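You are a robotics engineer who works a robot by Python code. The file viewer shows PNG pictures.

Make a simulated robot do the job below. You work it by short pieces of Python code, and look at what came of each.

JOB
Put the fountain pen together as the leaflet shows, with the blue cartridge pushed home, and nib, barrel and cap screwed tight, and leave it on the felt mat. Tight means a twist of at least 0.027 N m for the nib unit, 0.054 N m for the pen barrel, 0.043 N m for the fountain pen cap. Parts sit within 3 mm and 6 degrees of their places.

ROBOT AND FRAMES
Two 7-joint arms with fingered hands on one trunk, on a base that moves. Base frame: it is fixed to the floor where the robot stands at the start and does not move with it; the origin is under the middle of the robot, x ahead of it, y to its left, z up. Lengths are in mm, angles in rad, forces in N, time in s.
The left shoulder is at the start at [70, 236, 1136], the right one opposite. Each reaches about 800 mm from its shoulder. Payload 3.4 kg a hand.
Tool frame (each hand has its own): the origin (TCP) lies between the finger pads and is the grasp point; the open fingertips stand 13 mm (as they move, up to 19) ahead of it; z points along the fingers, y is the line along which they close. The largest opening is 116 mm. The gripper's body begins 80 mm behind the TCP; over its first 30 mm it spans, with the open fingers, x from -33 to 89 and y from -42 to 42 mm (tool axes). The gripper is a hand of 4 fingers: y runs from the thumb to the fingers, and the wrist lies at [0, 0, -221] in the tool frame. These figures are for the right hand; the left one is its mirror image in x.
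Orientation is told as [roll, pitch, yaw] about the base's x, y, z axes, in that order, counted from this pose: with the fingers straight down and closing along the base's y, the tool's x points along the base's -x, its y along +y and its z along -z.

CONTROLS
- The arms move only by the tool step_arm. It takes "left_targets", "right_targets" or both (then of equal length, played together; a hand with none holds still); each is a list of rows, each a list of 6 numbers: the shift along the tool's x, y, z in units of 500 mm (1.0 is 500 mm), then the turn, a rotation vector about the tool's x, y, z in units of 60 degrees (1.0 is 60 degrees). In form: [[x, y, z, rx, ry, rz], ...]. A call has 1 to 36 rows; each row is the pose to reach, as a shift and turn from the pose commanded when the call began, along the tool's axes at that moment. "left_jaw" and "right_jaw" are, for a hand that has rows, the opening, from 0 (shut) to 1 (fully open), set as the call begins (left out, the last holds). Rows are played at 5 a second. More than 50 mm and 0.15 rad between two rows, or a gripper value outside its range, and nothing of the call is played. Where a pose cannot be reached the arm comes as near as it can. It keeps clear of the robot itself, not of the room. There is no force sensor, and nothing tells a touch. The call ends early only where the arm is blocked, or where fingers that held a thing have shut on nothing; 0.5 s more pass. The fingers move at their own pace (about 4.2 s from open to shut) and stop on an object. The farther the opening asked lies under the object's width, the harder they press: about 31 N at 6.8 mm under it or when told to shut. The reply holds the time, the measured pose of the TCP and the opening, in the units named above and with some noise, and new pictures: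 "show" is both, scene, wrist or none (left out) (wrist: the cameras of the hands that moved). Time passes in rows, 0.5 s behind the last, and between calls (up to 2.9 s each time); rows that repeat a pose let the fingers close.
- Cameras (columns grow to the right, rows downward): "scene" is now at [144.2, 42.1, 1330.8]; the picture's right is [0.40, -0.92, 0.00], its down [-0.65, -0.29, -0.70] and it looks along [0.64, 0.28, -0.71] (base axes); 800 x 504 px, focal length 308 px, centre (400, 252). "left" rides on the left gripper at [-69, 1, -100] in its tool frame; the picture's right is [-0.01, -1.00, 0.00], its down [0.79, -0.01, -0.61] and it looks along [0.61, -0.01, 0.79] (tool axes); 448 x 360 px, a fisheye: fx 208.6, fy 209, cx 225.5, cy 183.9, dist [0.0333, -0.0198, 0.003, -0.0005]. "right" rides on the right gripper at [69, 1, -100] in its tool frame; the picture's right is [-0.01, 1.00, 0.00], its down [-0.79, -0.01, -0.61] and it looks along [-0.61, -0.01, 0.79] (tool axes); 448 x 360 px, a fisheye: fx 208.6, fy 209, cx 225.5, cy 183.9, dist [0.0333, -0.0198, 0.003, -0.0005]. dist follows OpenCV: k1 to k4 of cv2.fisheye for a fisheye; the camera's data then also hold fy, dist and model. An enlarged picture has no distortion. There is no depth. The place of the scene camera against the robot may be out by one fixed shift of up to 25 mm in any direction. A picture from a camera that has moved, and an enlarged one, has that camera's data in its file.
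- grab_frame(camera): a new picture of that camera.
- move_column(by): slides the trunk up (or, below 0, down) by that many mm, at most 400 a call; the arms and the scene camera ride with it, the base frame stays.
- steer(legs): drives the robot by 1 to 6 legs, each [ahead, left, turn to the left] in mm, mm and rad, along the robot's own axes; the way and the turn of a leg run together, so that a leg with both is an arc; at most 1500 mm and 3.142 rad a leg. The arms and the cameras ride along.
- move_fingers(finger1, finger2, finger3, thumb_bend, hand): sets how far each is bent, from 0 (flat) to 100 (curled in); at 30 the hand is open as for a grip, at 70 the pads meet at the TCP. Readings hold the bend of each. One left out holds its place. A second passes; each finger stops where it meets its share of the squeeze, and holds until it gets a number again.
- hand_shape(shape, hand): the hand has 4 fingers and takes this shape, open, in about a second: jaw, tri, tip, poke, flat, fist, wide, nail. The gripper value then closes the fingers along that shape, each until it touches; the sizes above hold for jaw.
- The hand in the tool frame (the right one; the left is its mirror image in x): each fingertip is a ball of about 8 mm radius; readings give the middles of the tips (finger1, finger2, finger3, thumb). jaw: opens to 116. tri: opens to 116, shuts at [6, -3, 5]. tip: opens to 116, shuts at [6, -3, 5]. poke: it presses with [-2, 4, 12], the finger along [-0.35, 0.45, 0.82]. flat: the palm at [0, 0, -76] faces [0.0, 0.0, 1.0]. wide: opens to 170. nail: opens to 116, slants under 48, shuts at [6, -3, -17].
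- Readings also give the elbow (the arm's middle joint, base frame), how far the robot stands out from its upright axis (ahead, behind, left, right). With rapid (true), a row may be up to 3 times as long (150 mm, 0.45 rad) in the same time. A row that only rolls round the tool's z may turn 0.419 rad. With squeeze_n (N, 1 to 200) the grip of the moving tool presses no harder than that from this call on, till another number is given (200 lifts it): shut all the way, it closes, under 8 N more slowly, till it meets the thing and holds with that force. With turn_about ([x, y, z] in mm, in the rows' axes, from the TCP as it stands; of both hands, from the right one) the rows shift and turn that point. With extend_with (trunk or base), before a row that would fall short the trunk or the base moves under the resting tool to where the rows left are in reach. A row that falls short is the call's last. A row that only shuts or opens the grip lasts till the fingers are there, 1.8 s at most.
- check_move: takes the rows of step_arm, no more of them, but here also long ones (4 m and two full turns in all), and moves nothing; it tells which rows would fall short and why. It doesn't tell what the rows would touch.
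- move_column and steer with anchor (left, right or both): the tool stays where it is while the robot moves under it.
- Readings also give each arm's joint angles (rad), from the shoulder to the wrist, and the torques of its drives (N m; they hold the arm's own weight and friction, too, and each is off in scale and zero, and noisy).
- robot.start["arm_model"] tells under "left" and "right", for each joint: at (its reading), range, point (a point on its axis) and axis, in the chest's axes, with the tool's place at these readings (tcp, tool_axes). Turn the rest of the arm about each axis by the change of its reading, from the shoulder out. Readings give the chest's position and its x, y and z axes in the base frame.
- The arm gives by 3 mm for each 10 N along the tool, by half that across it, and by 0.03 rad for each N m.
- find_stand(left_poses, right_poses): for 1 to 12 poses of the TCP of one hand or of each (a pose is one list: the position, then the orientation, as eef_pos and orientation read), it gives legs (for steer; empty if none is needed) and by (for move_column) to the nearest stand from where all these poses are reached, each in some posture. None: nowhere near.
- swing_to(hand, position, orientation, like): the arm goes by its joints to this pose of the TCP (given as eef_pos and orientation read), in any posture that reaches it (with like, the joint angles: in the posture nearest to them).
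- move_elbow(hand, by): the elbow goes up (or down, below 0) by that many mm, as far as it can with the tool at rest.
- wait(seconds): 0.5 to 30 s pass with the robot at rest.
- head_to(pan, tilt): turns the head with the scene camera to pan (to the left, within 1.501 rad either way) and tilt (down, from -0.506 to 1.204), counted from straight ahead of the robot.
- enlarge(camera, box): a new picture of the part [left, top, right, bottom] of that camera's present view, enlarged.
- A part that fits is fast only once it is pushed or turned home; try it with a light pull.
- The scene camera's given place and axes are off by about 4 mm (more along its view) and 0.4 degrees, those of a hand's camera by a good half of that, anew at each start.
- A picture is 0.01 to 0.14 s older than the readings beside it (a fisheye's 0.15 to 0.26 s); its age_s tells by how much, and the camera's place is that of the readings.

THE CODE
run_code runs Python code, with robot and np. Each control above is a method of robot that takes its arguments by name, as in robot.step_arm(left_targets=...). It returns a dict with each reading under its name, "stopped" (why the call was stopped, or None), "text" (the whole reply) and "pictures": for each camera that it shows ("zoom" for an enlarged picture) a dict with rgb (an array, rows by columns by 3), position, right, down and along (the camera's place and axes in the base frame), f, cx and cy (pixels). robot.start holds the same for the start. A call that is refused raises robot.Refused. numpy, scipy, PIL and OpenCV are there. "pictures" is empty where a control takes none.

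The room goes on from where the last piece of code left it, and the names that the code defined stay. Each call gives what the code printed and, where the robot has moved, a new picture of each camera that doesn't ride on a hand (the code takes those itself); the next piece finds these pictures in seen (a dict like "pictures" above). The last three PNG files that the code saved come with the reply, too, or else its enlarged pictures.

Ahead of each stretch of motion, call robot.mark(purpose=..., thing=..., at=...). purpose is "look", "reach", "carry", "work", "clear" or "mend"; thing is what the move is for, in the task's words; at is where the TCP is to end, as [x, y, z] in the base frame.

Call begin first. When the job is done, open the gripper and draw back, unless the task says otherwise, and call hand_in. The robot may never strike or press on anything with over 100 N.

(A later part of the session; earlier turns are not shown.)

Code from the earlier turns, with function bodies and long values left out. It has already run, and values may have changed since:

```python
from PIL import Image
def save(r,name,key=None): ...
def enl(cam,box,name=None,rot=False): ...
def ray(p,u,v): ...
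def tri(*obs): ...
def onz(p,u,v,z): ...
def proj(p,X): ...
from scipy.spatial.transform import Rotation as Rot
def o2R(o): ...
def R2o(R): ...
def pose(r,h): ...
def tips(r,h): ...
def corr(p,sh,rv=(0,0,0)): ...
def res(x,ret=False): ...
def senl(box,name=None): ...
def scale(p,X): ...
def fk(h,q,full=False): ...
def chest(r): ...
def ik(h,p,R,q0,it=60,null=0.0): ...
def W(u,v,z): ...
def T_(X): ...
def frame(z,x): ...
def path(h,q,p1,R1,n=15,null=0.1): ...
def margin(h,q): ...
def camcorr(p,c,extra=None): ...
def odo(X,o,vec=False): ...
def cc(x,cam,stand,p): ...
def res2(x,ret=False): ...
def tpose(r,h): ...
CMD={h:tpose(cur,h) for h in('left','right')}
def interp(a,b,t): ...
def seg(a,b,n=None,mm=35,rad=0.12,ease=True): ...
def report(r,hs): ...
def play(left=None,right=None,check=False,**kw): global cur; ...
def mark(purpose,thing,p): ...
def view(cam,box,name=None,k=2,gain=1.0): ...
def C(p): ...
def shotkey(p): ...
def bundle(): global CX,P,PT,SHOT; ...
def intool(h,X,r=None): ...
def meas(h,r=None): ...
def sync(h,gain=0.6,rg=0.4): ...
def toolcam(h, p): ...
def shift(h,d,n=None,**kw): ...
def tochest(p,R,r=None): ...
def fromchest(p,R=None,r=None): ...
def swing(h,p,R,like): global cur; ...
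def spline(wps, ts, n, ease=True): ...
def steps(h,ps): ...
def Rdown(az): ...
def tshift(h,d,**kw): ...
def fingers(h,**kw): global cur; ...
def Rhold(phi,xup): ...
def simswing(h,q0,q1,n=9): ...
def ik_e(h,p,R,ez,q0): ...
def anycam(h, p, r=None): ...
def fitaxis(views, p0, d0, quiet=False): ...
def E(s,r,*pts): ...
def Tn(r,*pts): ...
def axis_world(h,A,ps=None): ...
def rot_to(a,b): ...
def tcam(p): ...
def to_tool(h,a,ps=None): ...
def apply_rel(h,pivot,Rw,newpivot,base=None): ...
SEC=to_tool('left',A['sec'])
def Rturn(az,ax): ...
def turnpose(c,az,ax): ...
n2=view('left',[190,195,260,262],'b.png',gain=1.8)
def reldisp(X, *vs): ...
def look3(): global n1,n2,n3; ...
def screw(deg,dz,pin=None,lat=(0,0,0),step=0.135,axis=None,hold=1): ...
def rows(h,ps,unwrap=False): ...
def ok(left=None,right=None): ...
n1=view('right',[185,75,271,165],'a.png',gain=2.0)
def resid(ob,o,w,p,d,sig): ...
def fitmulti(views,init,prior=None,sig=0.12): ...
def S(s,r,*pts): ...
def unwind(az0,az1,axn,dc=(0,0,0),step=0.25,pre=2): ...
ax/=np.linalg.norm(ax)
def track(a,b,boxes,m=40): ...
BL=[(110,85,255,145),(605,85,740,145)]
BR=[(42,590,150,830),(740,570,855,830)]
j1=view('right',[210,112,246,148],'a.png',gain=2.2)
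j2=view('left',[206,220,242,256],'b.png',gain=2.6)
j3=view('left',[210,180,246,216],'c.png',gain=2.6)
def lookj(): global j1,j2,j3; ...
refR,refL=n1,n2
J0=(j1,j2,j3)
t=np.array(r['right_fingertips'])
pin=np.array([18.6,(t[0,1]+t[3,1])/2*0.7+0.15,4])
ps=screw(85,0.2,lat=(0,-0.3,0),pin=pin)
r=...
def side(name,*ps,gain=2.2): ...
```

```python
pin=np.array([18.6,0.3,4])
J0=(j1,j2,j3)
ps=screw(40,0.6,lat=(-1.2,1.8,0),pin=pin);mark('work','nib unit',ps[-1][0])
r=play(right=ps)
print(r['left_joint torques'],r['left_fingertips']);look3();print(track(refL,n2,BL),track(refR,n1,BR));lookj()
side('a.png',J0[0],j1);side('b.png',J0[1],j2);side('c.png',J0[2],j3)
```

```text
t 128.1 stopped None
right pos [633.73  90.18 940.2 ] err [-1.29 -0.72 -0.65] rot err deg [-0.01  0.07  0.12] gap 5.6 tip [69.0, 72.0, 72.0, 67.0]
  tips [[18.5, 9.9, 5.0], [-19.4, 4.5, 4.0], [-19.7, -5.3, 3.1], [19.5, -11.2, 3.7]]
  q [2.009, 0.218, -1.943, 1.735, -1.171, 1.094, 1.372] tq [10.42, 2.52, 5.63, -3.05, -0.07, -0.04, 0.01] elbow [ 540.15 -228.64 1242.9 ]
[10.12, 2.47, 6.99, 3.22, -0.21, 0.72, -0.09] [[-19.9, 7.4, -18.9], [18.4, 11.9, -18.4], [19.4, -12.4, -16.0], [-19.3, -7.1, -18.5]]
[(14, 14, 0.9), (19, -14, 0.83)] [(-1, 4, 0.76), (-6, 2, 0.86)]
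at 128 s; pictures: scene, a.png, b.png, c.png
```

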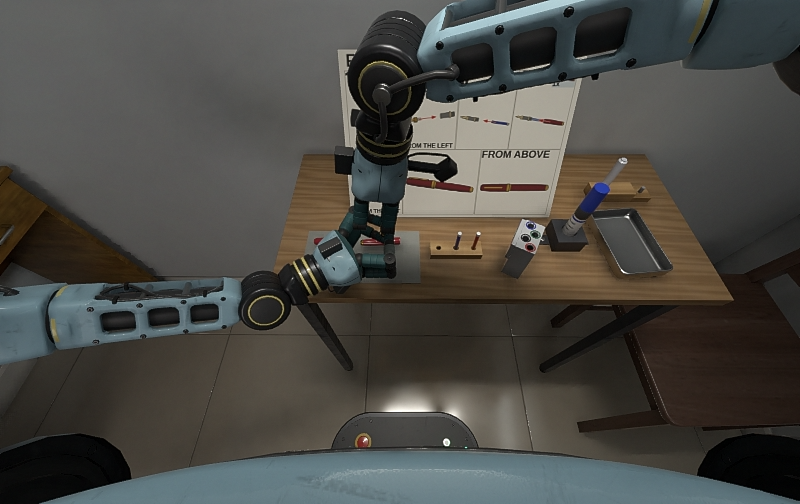

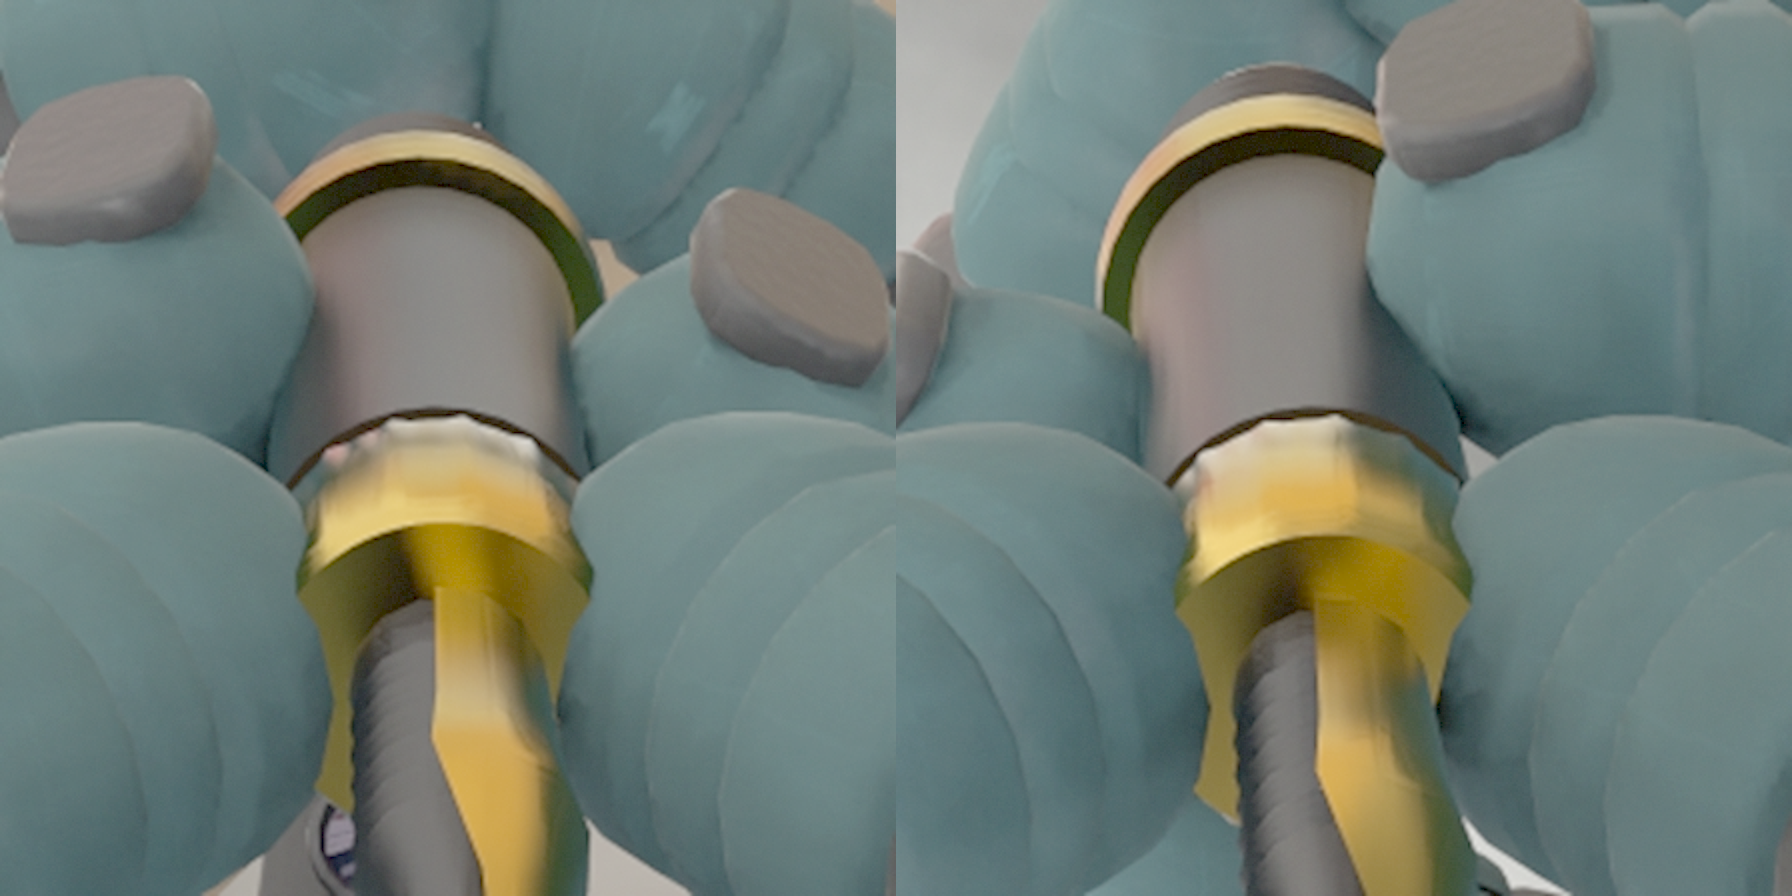

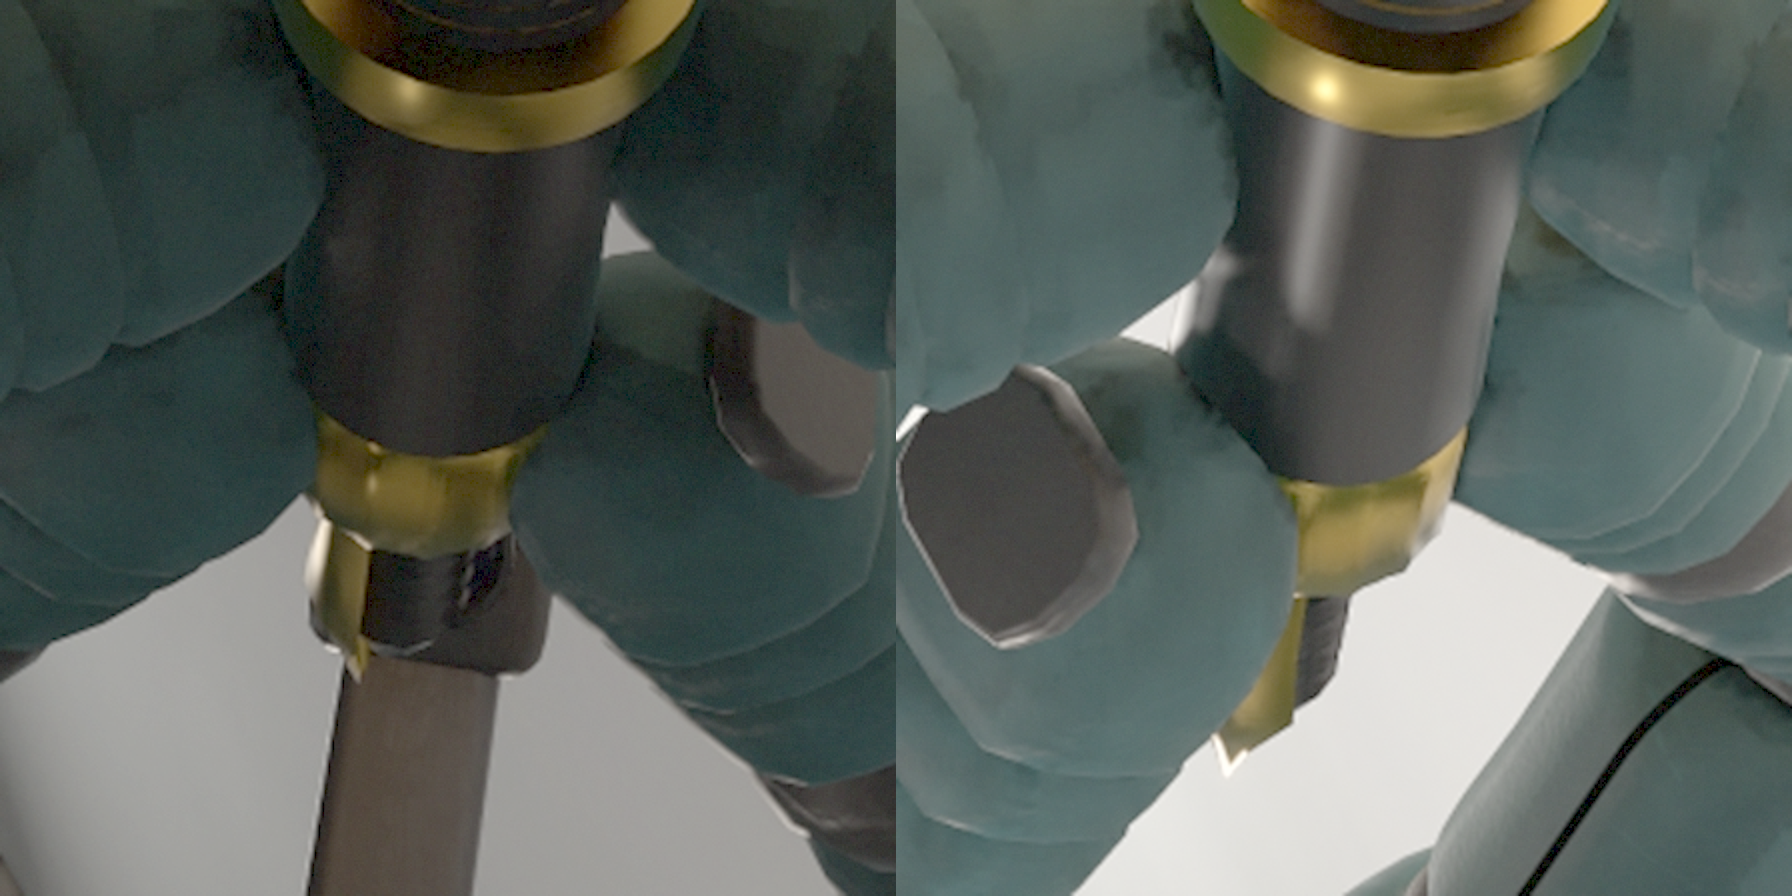

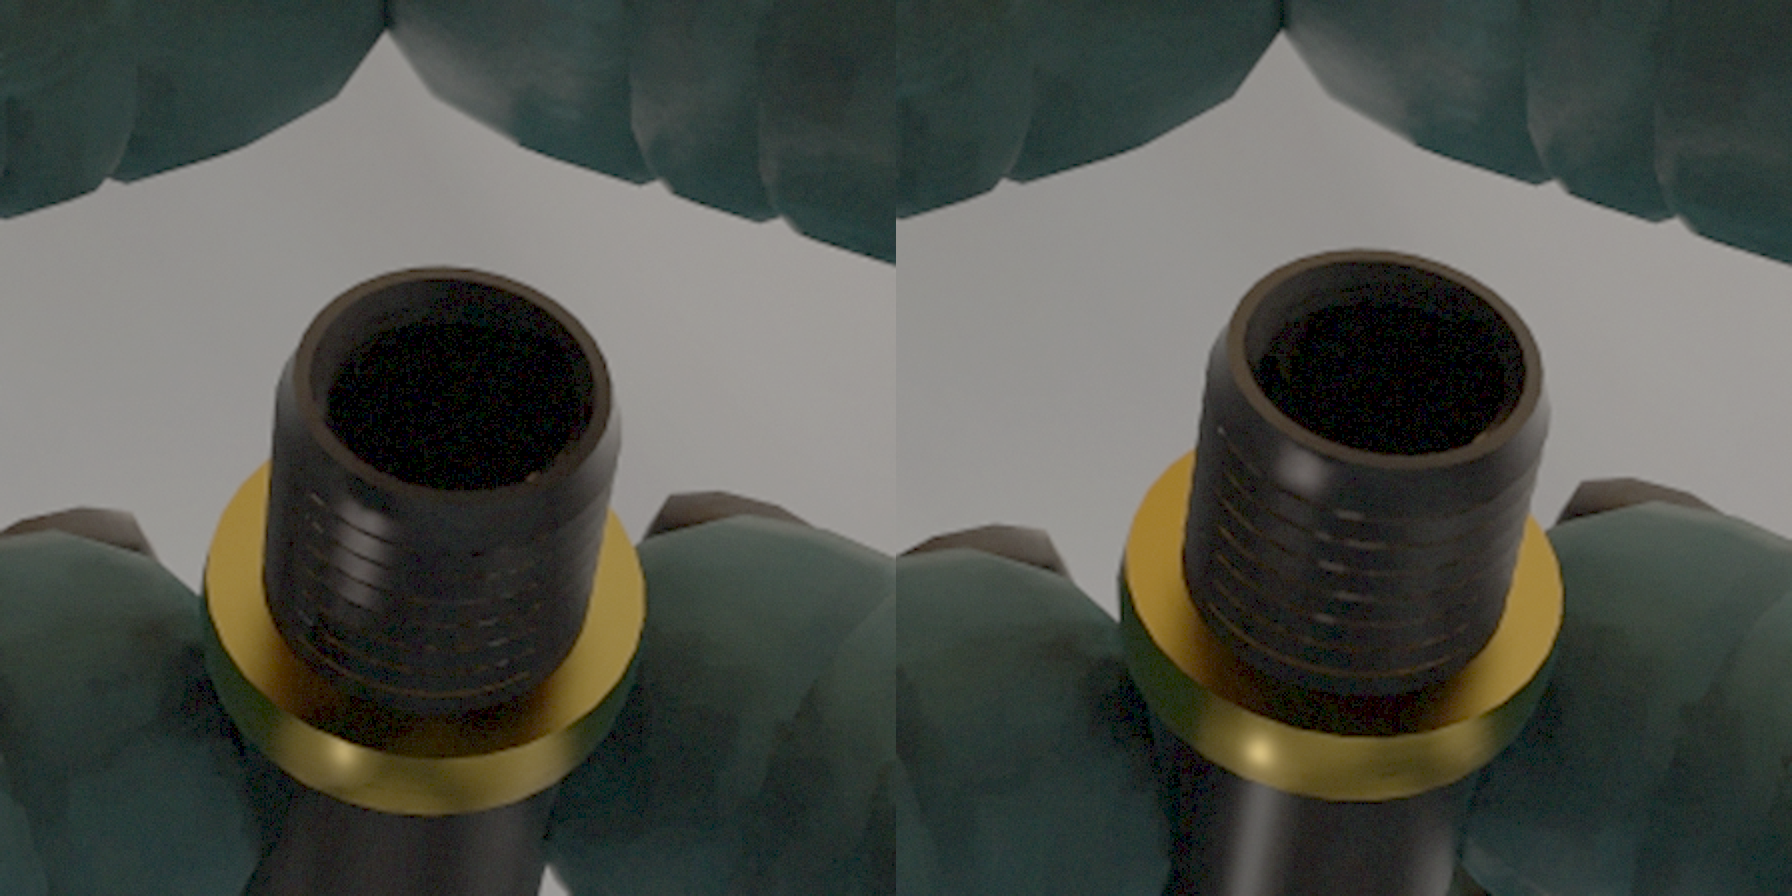

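```python
J0=(j1,j2,j3)
ps=screw(20,0.0,lat=(0.6,0.3,0),pin=pin);mark('work','nib unit',ps[-1][0])
r=play(right=ps)
print(r['left_joint torques'],r['left_fingertips']);look3();print(track(refL,n2,BL),track(refR,n1,BR));lookj()
side('a.png',J0[0],j1);side('c.png',J0[2],j3)
```

```text
t 129.2 stopped None
right pos [641.29  90.53 940.5 ] err [-0.54  0.53 -0.45] rot err deg [ 0.11 -0.07  0.19] gap 5.6 tip [69.0, 72.0, 72.0, 67.0]
  tips [[18.5, 9.9, 5.0], [-19.4, 4.5, 4.0], [-19.7, -5.3, 3.1], [19.5, -11.2, 3.7]]
  q [2.047, 0.201, -1.983, 1.731, -1.161, 1.058, 1.716] tq [11.16, 3.28, 5.63, -2.82, -0.2, 0.06, 0.11] elbow [ 538.2  -223.18 1253.3 ]
[9.47, 1.99, 6.42, 3.17, -0.33, 0.69, -0.02] [[-19.9, 7.4, -18.9], [18.7, 10.7, -17.7], [19.4, -12.4, -16.0], [-19.3, -7.1, -18.5]]
[(14, 7, 0.91), (24, -13, 0.74)] [(-2, 5, 0.64), (-5, 1, 0.82)]
at 129 s; pictures: scene, b.png, a.png, c.png
```

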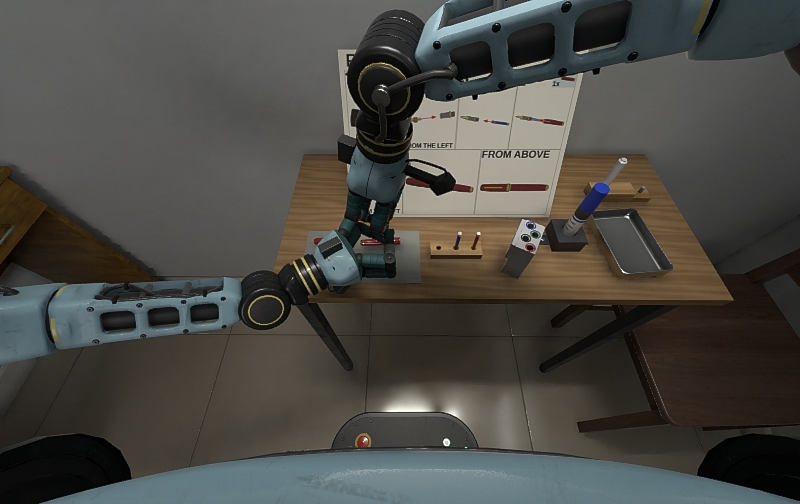

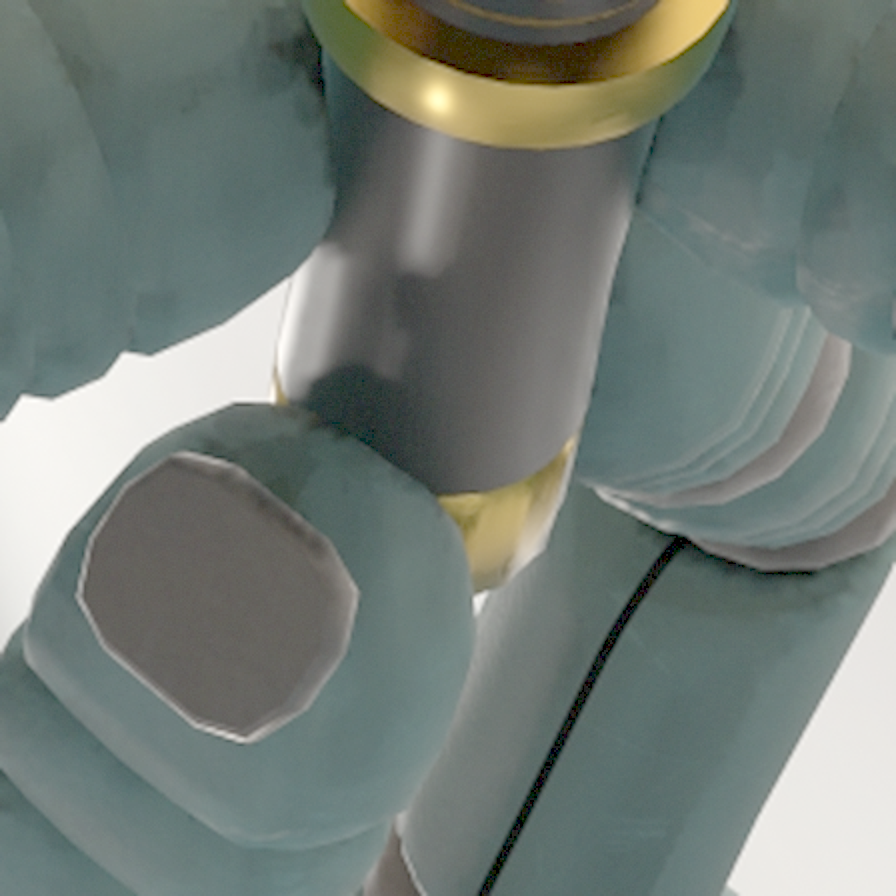

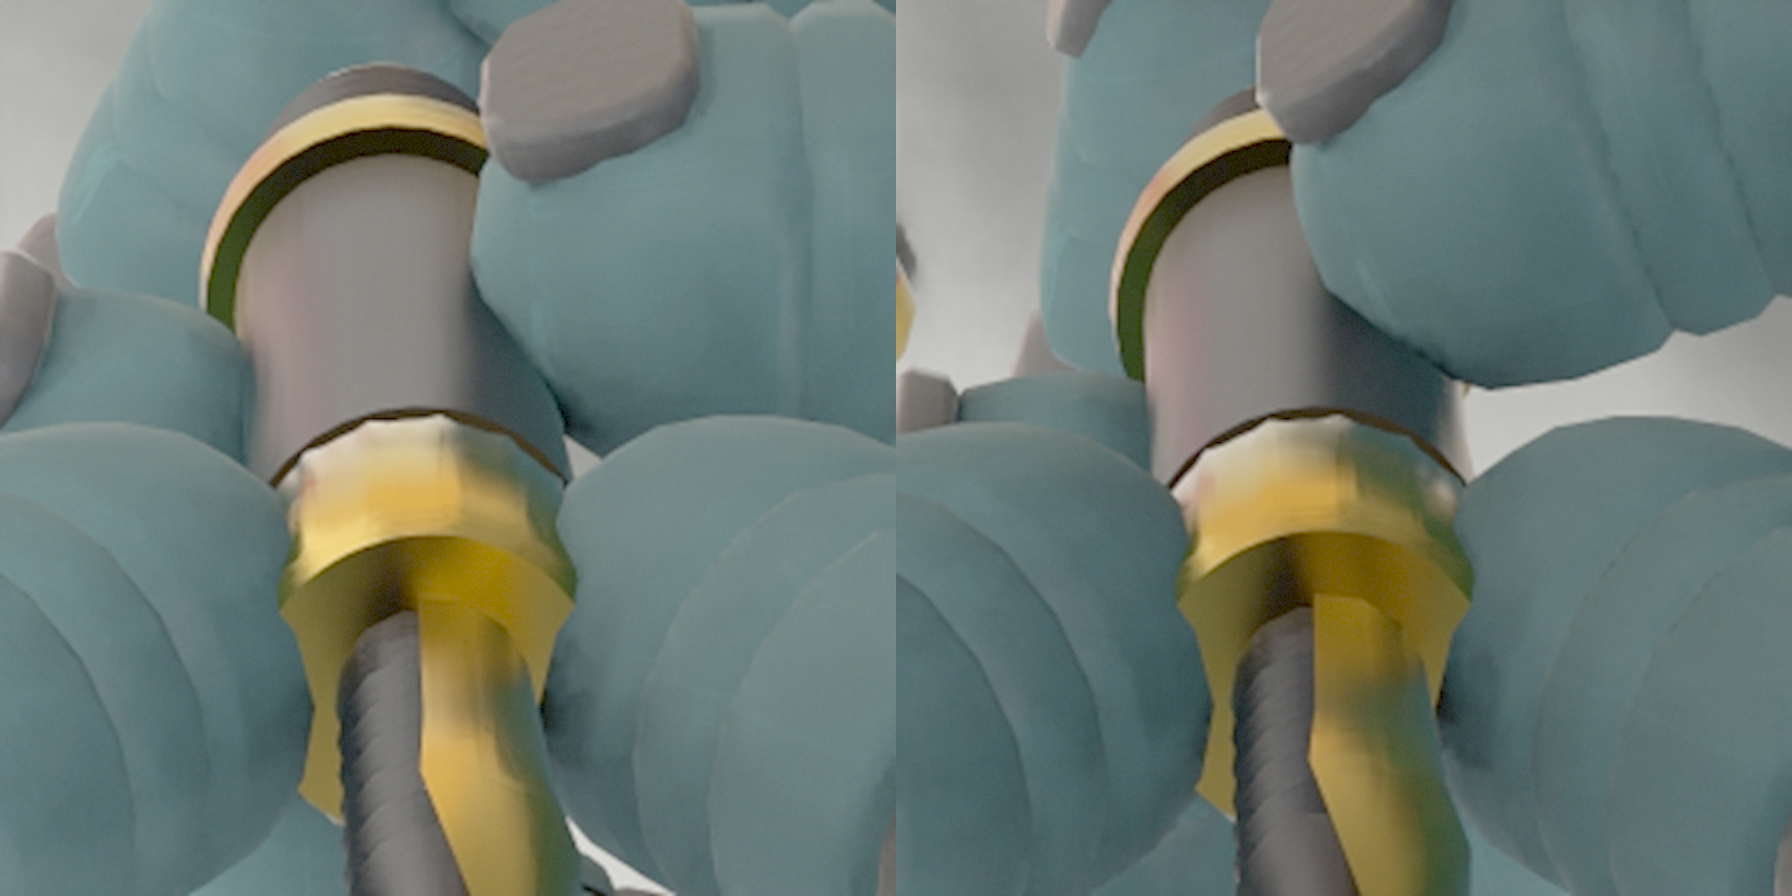

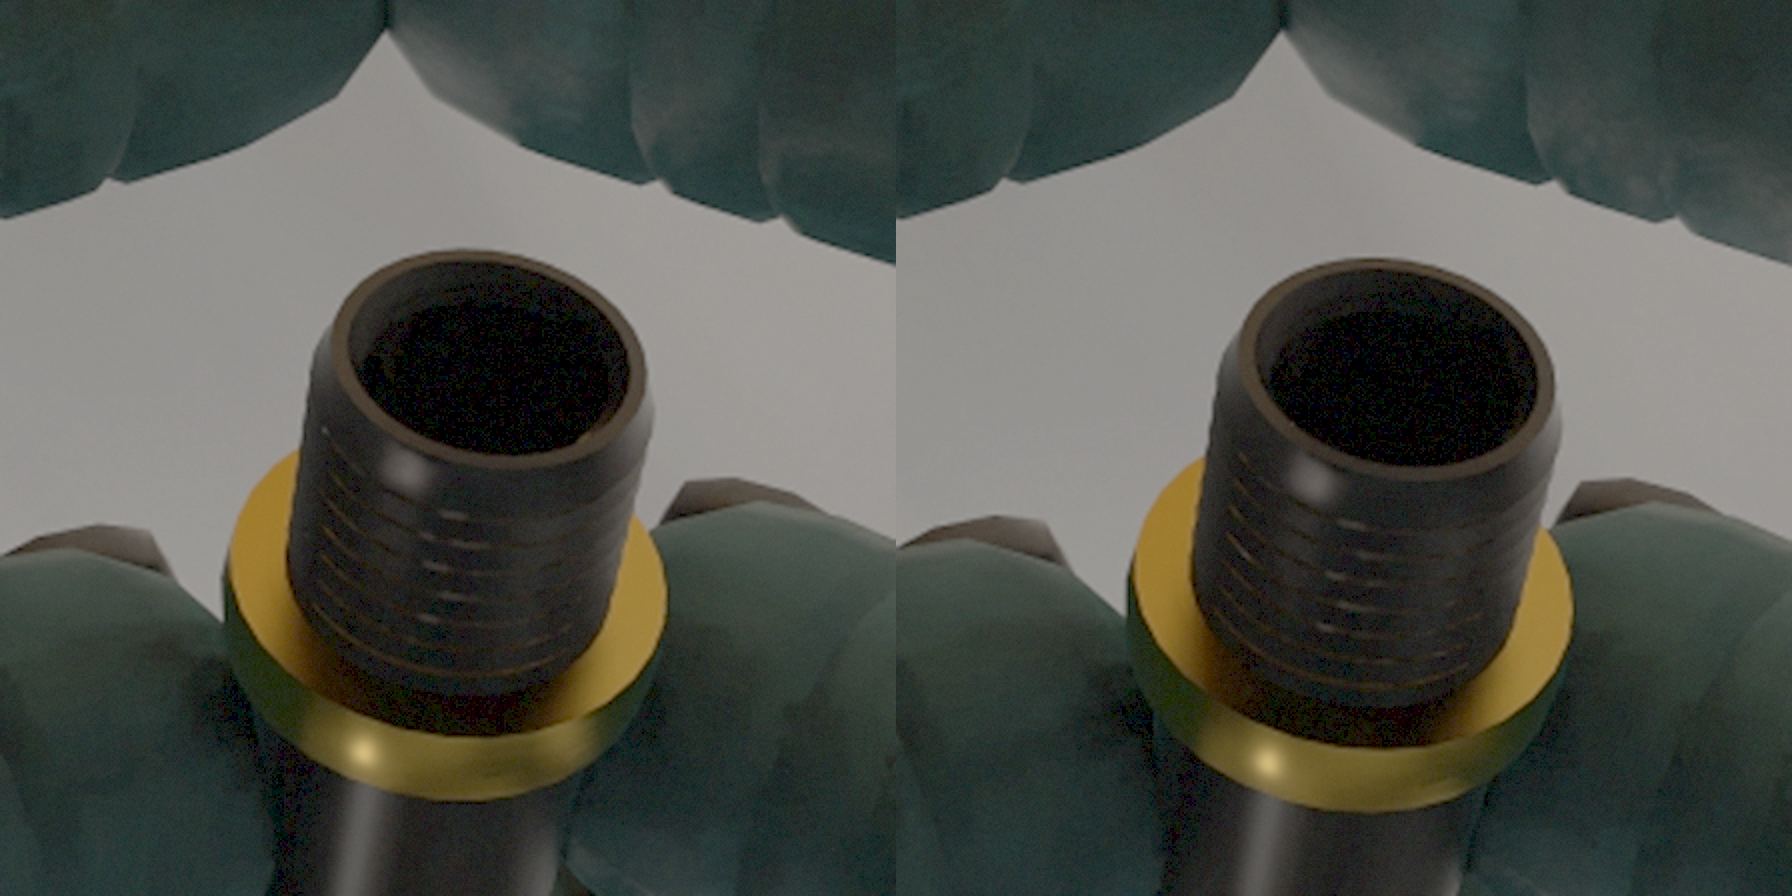

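```python
mark('reach','grip section',CMD['left'][0]-22*CMD['left'][1][:,2])
r=robot.hand_shape(shape='jaw',hand='left');cur=r;report(r,['left','right'])
n1=view('right',[190,95,266,170],'a.png',gain=2.0)
l1=view('left',[185,175,270,265],'b.png',gain=2.0)
n3=view('scene',[368,212,404,250],'c.png',gain=2.0)
```

```text
t 130.1 stopped None
left pos [645.97  59.44 895.3 ] err [0.24 0.96 0.3 ] rot err deg [-0.07  0.07 -0.18] gap 114.7 jaw [32.0, 33.0, 33.0, 30.0]
  tips [[-19.7, 62.8, 5.6], [19.3, 61.6, 5.9], [18.6, -61.3, 6.1], [-19.0, -63.7, 5.6]]
  q [0.951, 1.019, -1.766, 2.107, 1.484, 0.489, -2.128] tq [9.45, 2.64, 6.39, 3.45, -0.31, 0.61, -0.07] elbow [ 423.28  496.39 1033.1 ]
right pos [641.08  90.06 940.3 ] err [-0.74  0.06 -0.65] rot err deg [ 0.01 -0.03  0.19] gap 5.9 tip [69.0, 72.0, 72.0, 67.0]
  tips [[18.7, 10.4, 3.2], [-19.4, 4.5, 4.0], [-19.7, -5.3, 3.1], [19.5, -11.2, 3.7]]
  q [2.047, 0.201, -1.983, 1.733, -1.161, 1.058, 1.716] tq [10.82, 2.65, 6.18, -3.36, -0.07, -0.05, 0.04] elbow [ 539.54 -224.51 1254.5 ]
at 130 s; pictures: scene, a.png, b.png, c.png
```

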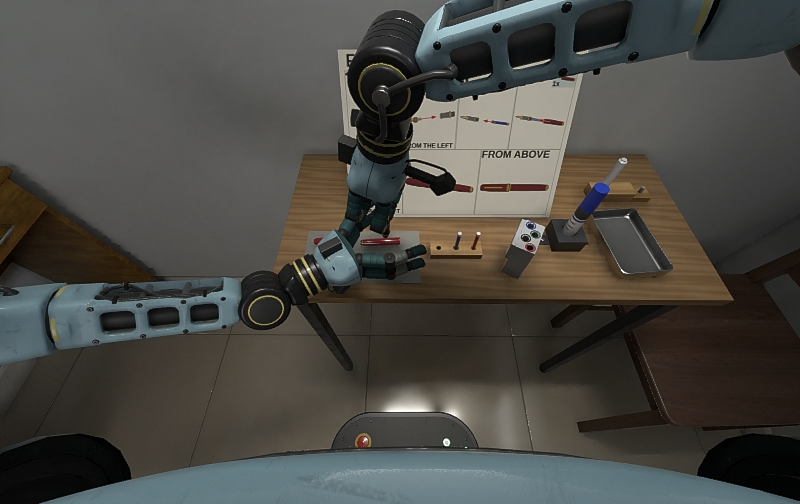

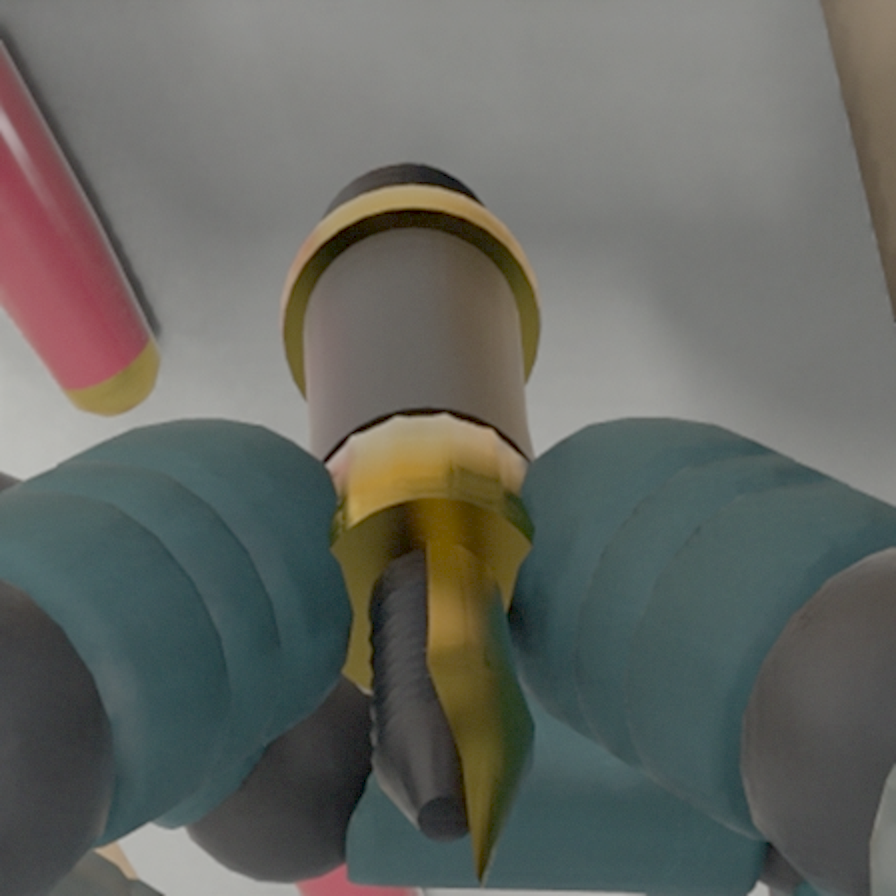

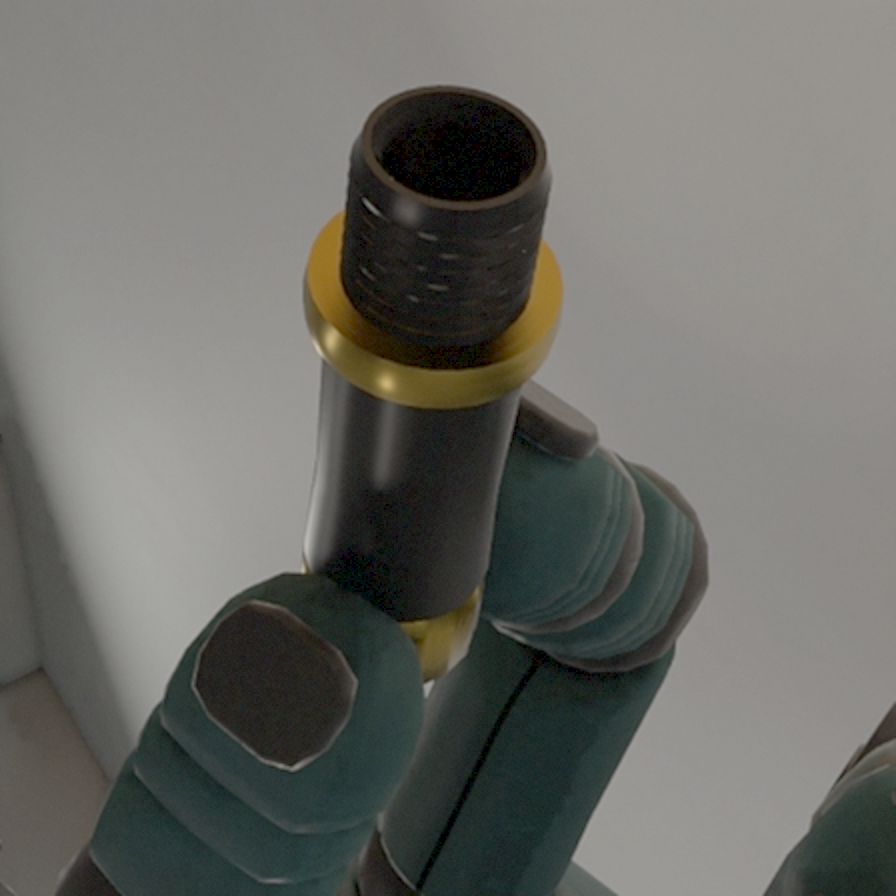

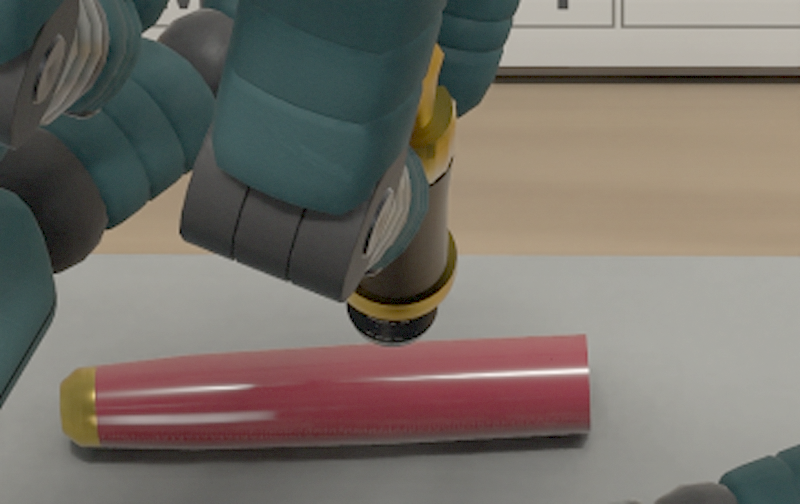

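```python
vL={'sec':[('c',35,454,148)]+E(25,7.5,(304,285),(564,296),(430,372))+E(0,6,(304,545),(488,556),(405,622),(460,606))}
vR={'sec':E(22,7.5,(282,328),(541,325),(410,210))+E(0,6,(326,460),(422,408),(528,460),(370,422),(480,423))}
vS={'sec':E(22,7.5,(458,256),(392,306),(440,288))+E(0,6,(453,160),(432,183))+E(34,5.6,(347,312),(436,314),(392,345))}
A=fitmulti([(tcam(n1),1.5,vR),(tcam(l1),1.5,vL),(tcam(n3),2.5,vS)],{'sec':axis_world('left',SEC)},{'sec':(5,.2)})
sec_R=to_tool('right',A['sec']);sec_L=to_tool('left',A['sec']);print(sec_R,sec_L)
g_R=sec_R[0]+15*sec_R[1]
p,R=CMD['right'];gw=p+R@g_R
R_up=rot_to(R@sec_R[1],np.array([0,0,-1.]));rv=Rot.from_matrix(R_up).as_rotvec();n=19;pr=[]
for t in np.linspace(0,1,n+1)[1:]:
    Rn=Rot.from_rotvec([0,0,np.radians(143)*t]).as_matrix()@Rot.from_rotvec(rv*min(1,1.5*t)).as_matrix()@R;pr.append((gw+[0,0,0]-Rn@g_R,Rn))
g_L=sec_L[0]+15*sec_L[1];dl=g_L-np.array([17.4,0.2,3.0]);print(dl)
eL=(CMD['left'][0]+CMD['left'][1]@dl,CMD['left'][1])
pl=seg(CMD['left'],eL,n=8)
print(steps('right',pr),'B nail height over face',((pr[-1][0]+pr[-1][1]@[-19,0,14])-gw)[2]-15)
mark('reach','grip section',eL[0])
if ok(left=pl,right=pr): r=play(left=pl,right=pr+pr[-1:],left_jaw=22/116)
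n1=view('right',[185,75,271,165],'a.png',gain=2.0)
l1=view('left',[180,140,272,232],'b.png',gain=2.0)
n3=view('scene',[368,212,404,250],'c.png',gain=2.0)
```

```text
cost 6.1 n 40 shifts [ 0.37 -0.71 -0.25 -0.28  0.2   0.27  0.15  1.09 -0.53] worst [20  5 21] [1.52 1.33 1.04]
sec [636.36  71.8  927.32] [0.057, 0.082, -0.995] sd ang [0.26 0.24]
(array([20.68, -1.72,  9.68]), array([ 0.07, -0.02,  1.  ])) (array([ 32.02,   1.43, -15.59]), array([-0.99, -0.09, -0.04]))
[ -0.3   -0.18 -19.17]
(np.float64(2.6), 0.132) B nail height over face -1.4729357963362872
t 134.7 stopped None
left pos [636.21  73.43 895.8 ] err [ 0.77 -1.22  1.1 ] rot err deg [-0.03  0.03 -0.13] gap 20.3 jaw [63.0, 62.0, 63.0, 63.0]
  tips [[-19.1, 18.9, 4.6], [18.9, 19.3, 4.7], [19.5, -19.0, 4.9], [-18.9, -19.3, 5.4]]
  q [0.949, 1.082, -1.787, 2.14, 1.414, 0.504, -2.075] tq [9.05, 2.54, 6.1, 3.44, -0.3, 0.64, -0.07] elbow [ 408.53  503.71 1042.1 ]
right pos [620.87  59.97 939.1 ] err [-1.07 -0.95 -0.09] rot err deg [-0.06  0.07  0.16] gap 7.4 tip [69.0, 72.0, 72.0, 67.0]
  tips [[18.7, 10.4, 3.2], [-19.1, 5.3, 3.1], [-19.2, -4.7, 1.5], [19.5, -11.2, 3.7]]
  q [1.836, 0.195, -1.766, 1.66, -1.286, 1.475, -0.733] tq [12.18, 2.73, 6.65, -2.56, -0.03, 0.21, 0.1] elbow [ 558.09 -219.98 1204.2 ]
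at 135 s; pictures: scene, a.png, b.png, c.png
```

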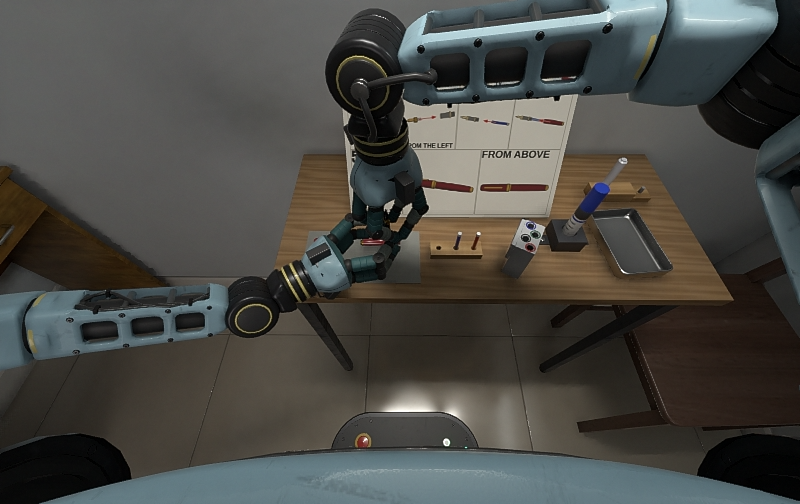

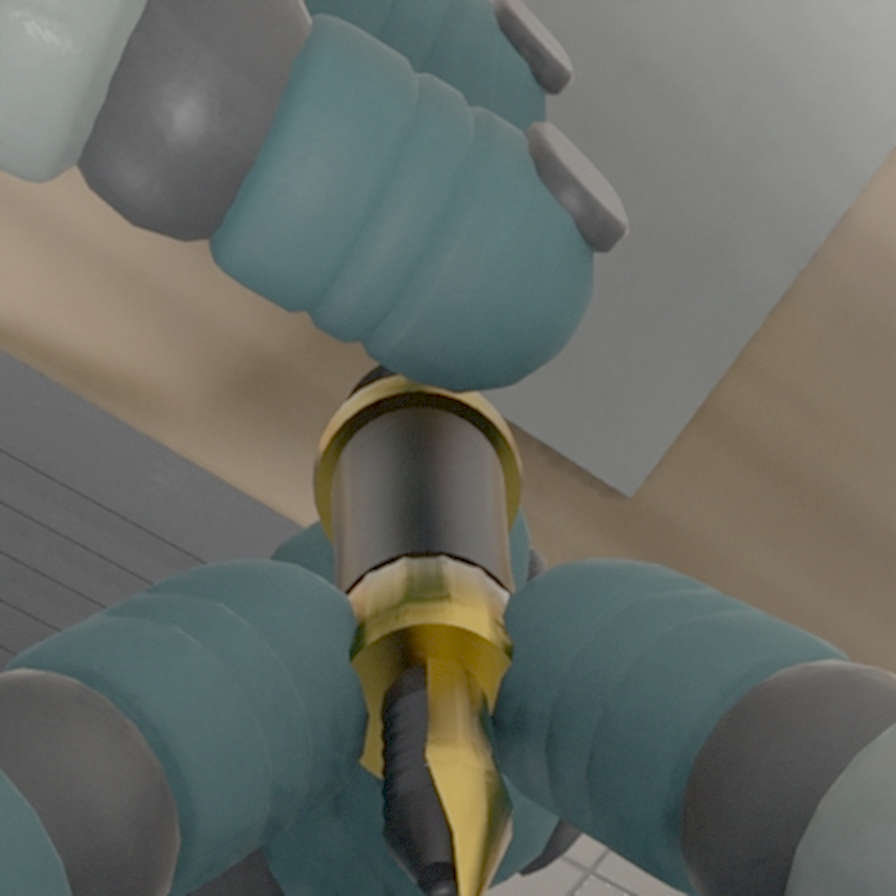

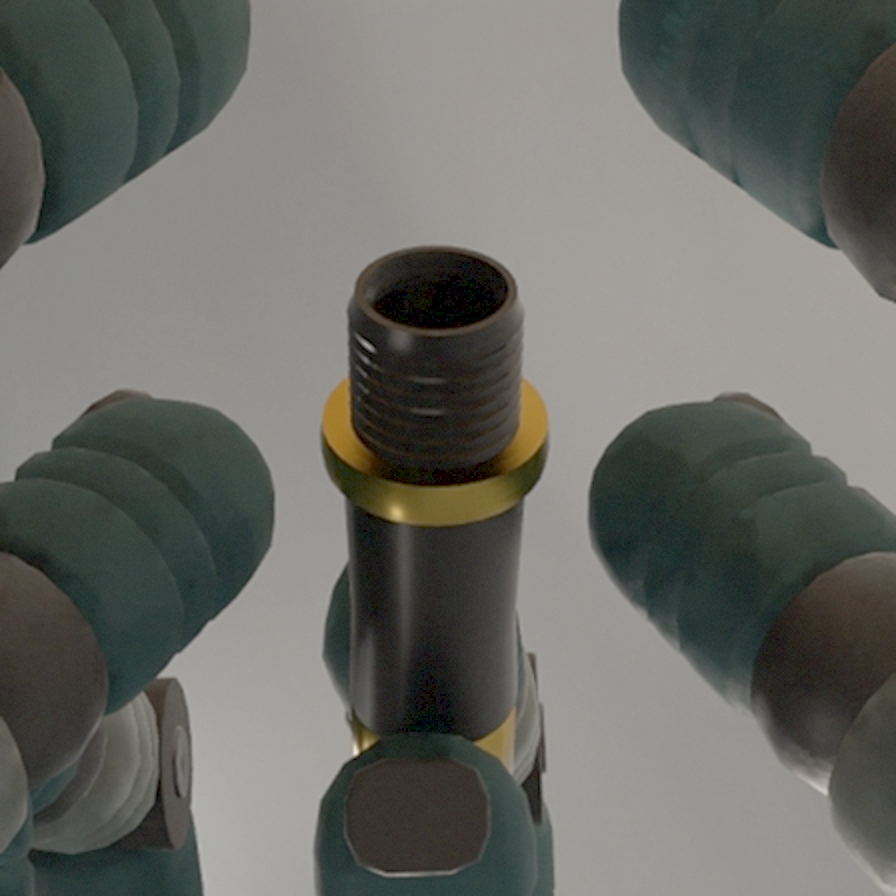

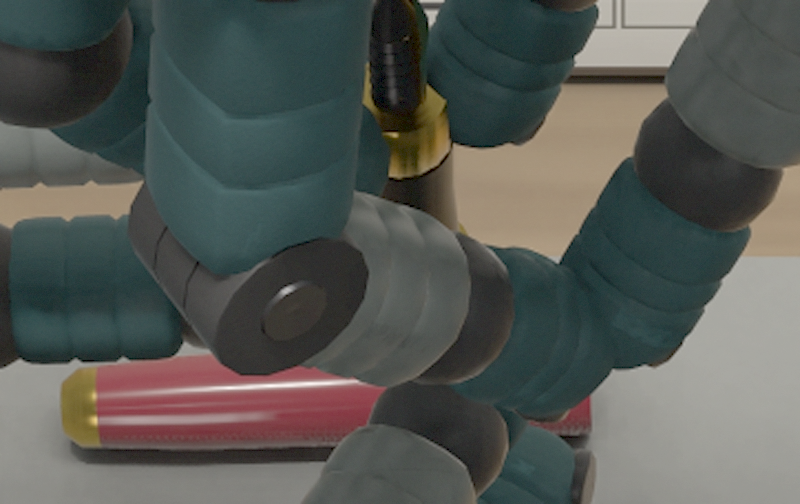

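```python
vL={'sec':[('c',35,436,290)]+E(25,7.5,(321,425),(550,425),(435,485))+E(0,6,(350,690),(518,690),(375,731),(490,733)),
    'pin':S(19,8,(275,505),(172,399),(238,426),(250,577))+S(-19,8,(588,505),(690,402),(625,428),(612,577))}
vR={'sec':E(22,7.5,(313,485),(523,482),(418,390))+E(0,6,(345,592),(424,553),(507,590),(380,564),(470,564)),'pin':S(-19,8,(470,391),(595,268),(560,352),(400,372))+S(19,8,(529,540))}
A=fitmulti([(tcam(n1),1.5,vR),(tcam(l1),1.5,vL)],{'sec':axis_world('right',sec_R),'pin':axis_world('left',(np.array([19,0,4.5]),np.array([0,1.,0])))},{'sec':(5,.1),'pin':(5,.004)})
dp=A['pin'][0]-A['sec'][0];lat=dp-(dp@A['sec'][1])*A['sec'][1];dl=-tpose(cur,'left')[1].T@lat;print(dl)
print(to_tool('left',A['sec']),to_tool('left',A['pin']),to_tool('right',A['sec']))
```

```text
cost 56.6 n 47 shifts [ 0.08 -0.05 -0.66 -0.15  0.18  0.57] worst [12 20 18] [51.66  1.58  1.45]
sec [637.34  71.52 928.95] [0.002, -0.004, -1.0] sd ang [0.32 0.27]
pin [638.86  68.81 914.58] [-0.84, -0.543, 0.0] sd ang [0.22 0.21]
axial 14.38 lateral [ 1.5  -2.65  0.01] sd [0.17 0.17 0.23] angle 89.97
[-0.01 -0.18 -3.04]
(array([33.14,  0.11,  2.22]), array([-1.,  0.,  0.])) (array([18.78,  0.29,  5.32]), array([-0.,  1.,  0.])) (array([20.78, -0.93,  8.66]), array([ 0.07, -0.02,  1.  ]))
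at 135 s; pictures: none, as the robot has not moved
```

```python
ps=tshift('left',[-0.4,0,-2.1],n=1)
r=play(left=ps*2)
n0=view('right',[185,75,271,165],'d.png',gain=2.0);l0=view('left',[180,140,272,232])
side('a.png',n1,n0,gain=2);side('b.png',l1,l0,gain=2)
```

```text
t 135.7 stopped None
left pos [635.3   77.12 894.9 ] err [1.   0.71 0.6 ] rot err deg [ 0.01 -0.01 -0.07] gap 20.3 jaw [63.0, 62.0, 63.0, 63.0]
  tips [[-19.1, 18.9, 4.6], [18.9, 19.3, 4.7], [19.5, -19.0, 4.9], [-18.9, -19.3, 5.4]]
  q [0.949, 1.093, -1.792, 2.142, 1.396, 0.508, -2.059] tq [9.02, 2.23, 6.06, 3.47, -0.27, 0.64, -0.08] elbow [ 408.82  507.23 1046.6 ]
at 136 s; pictures: scene, d.png, a.png, b.png
```

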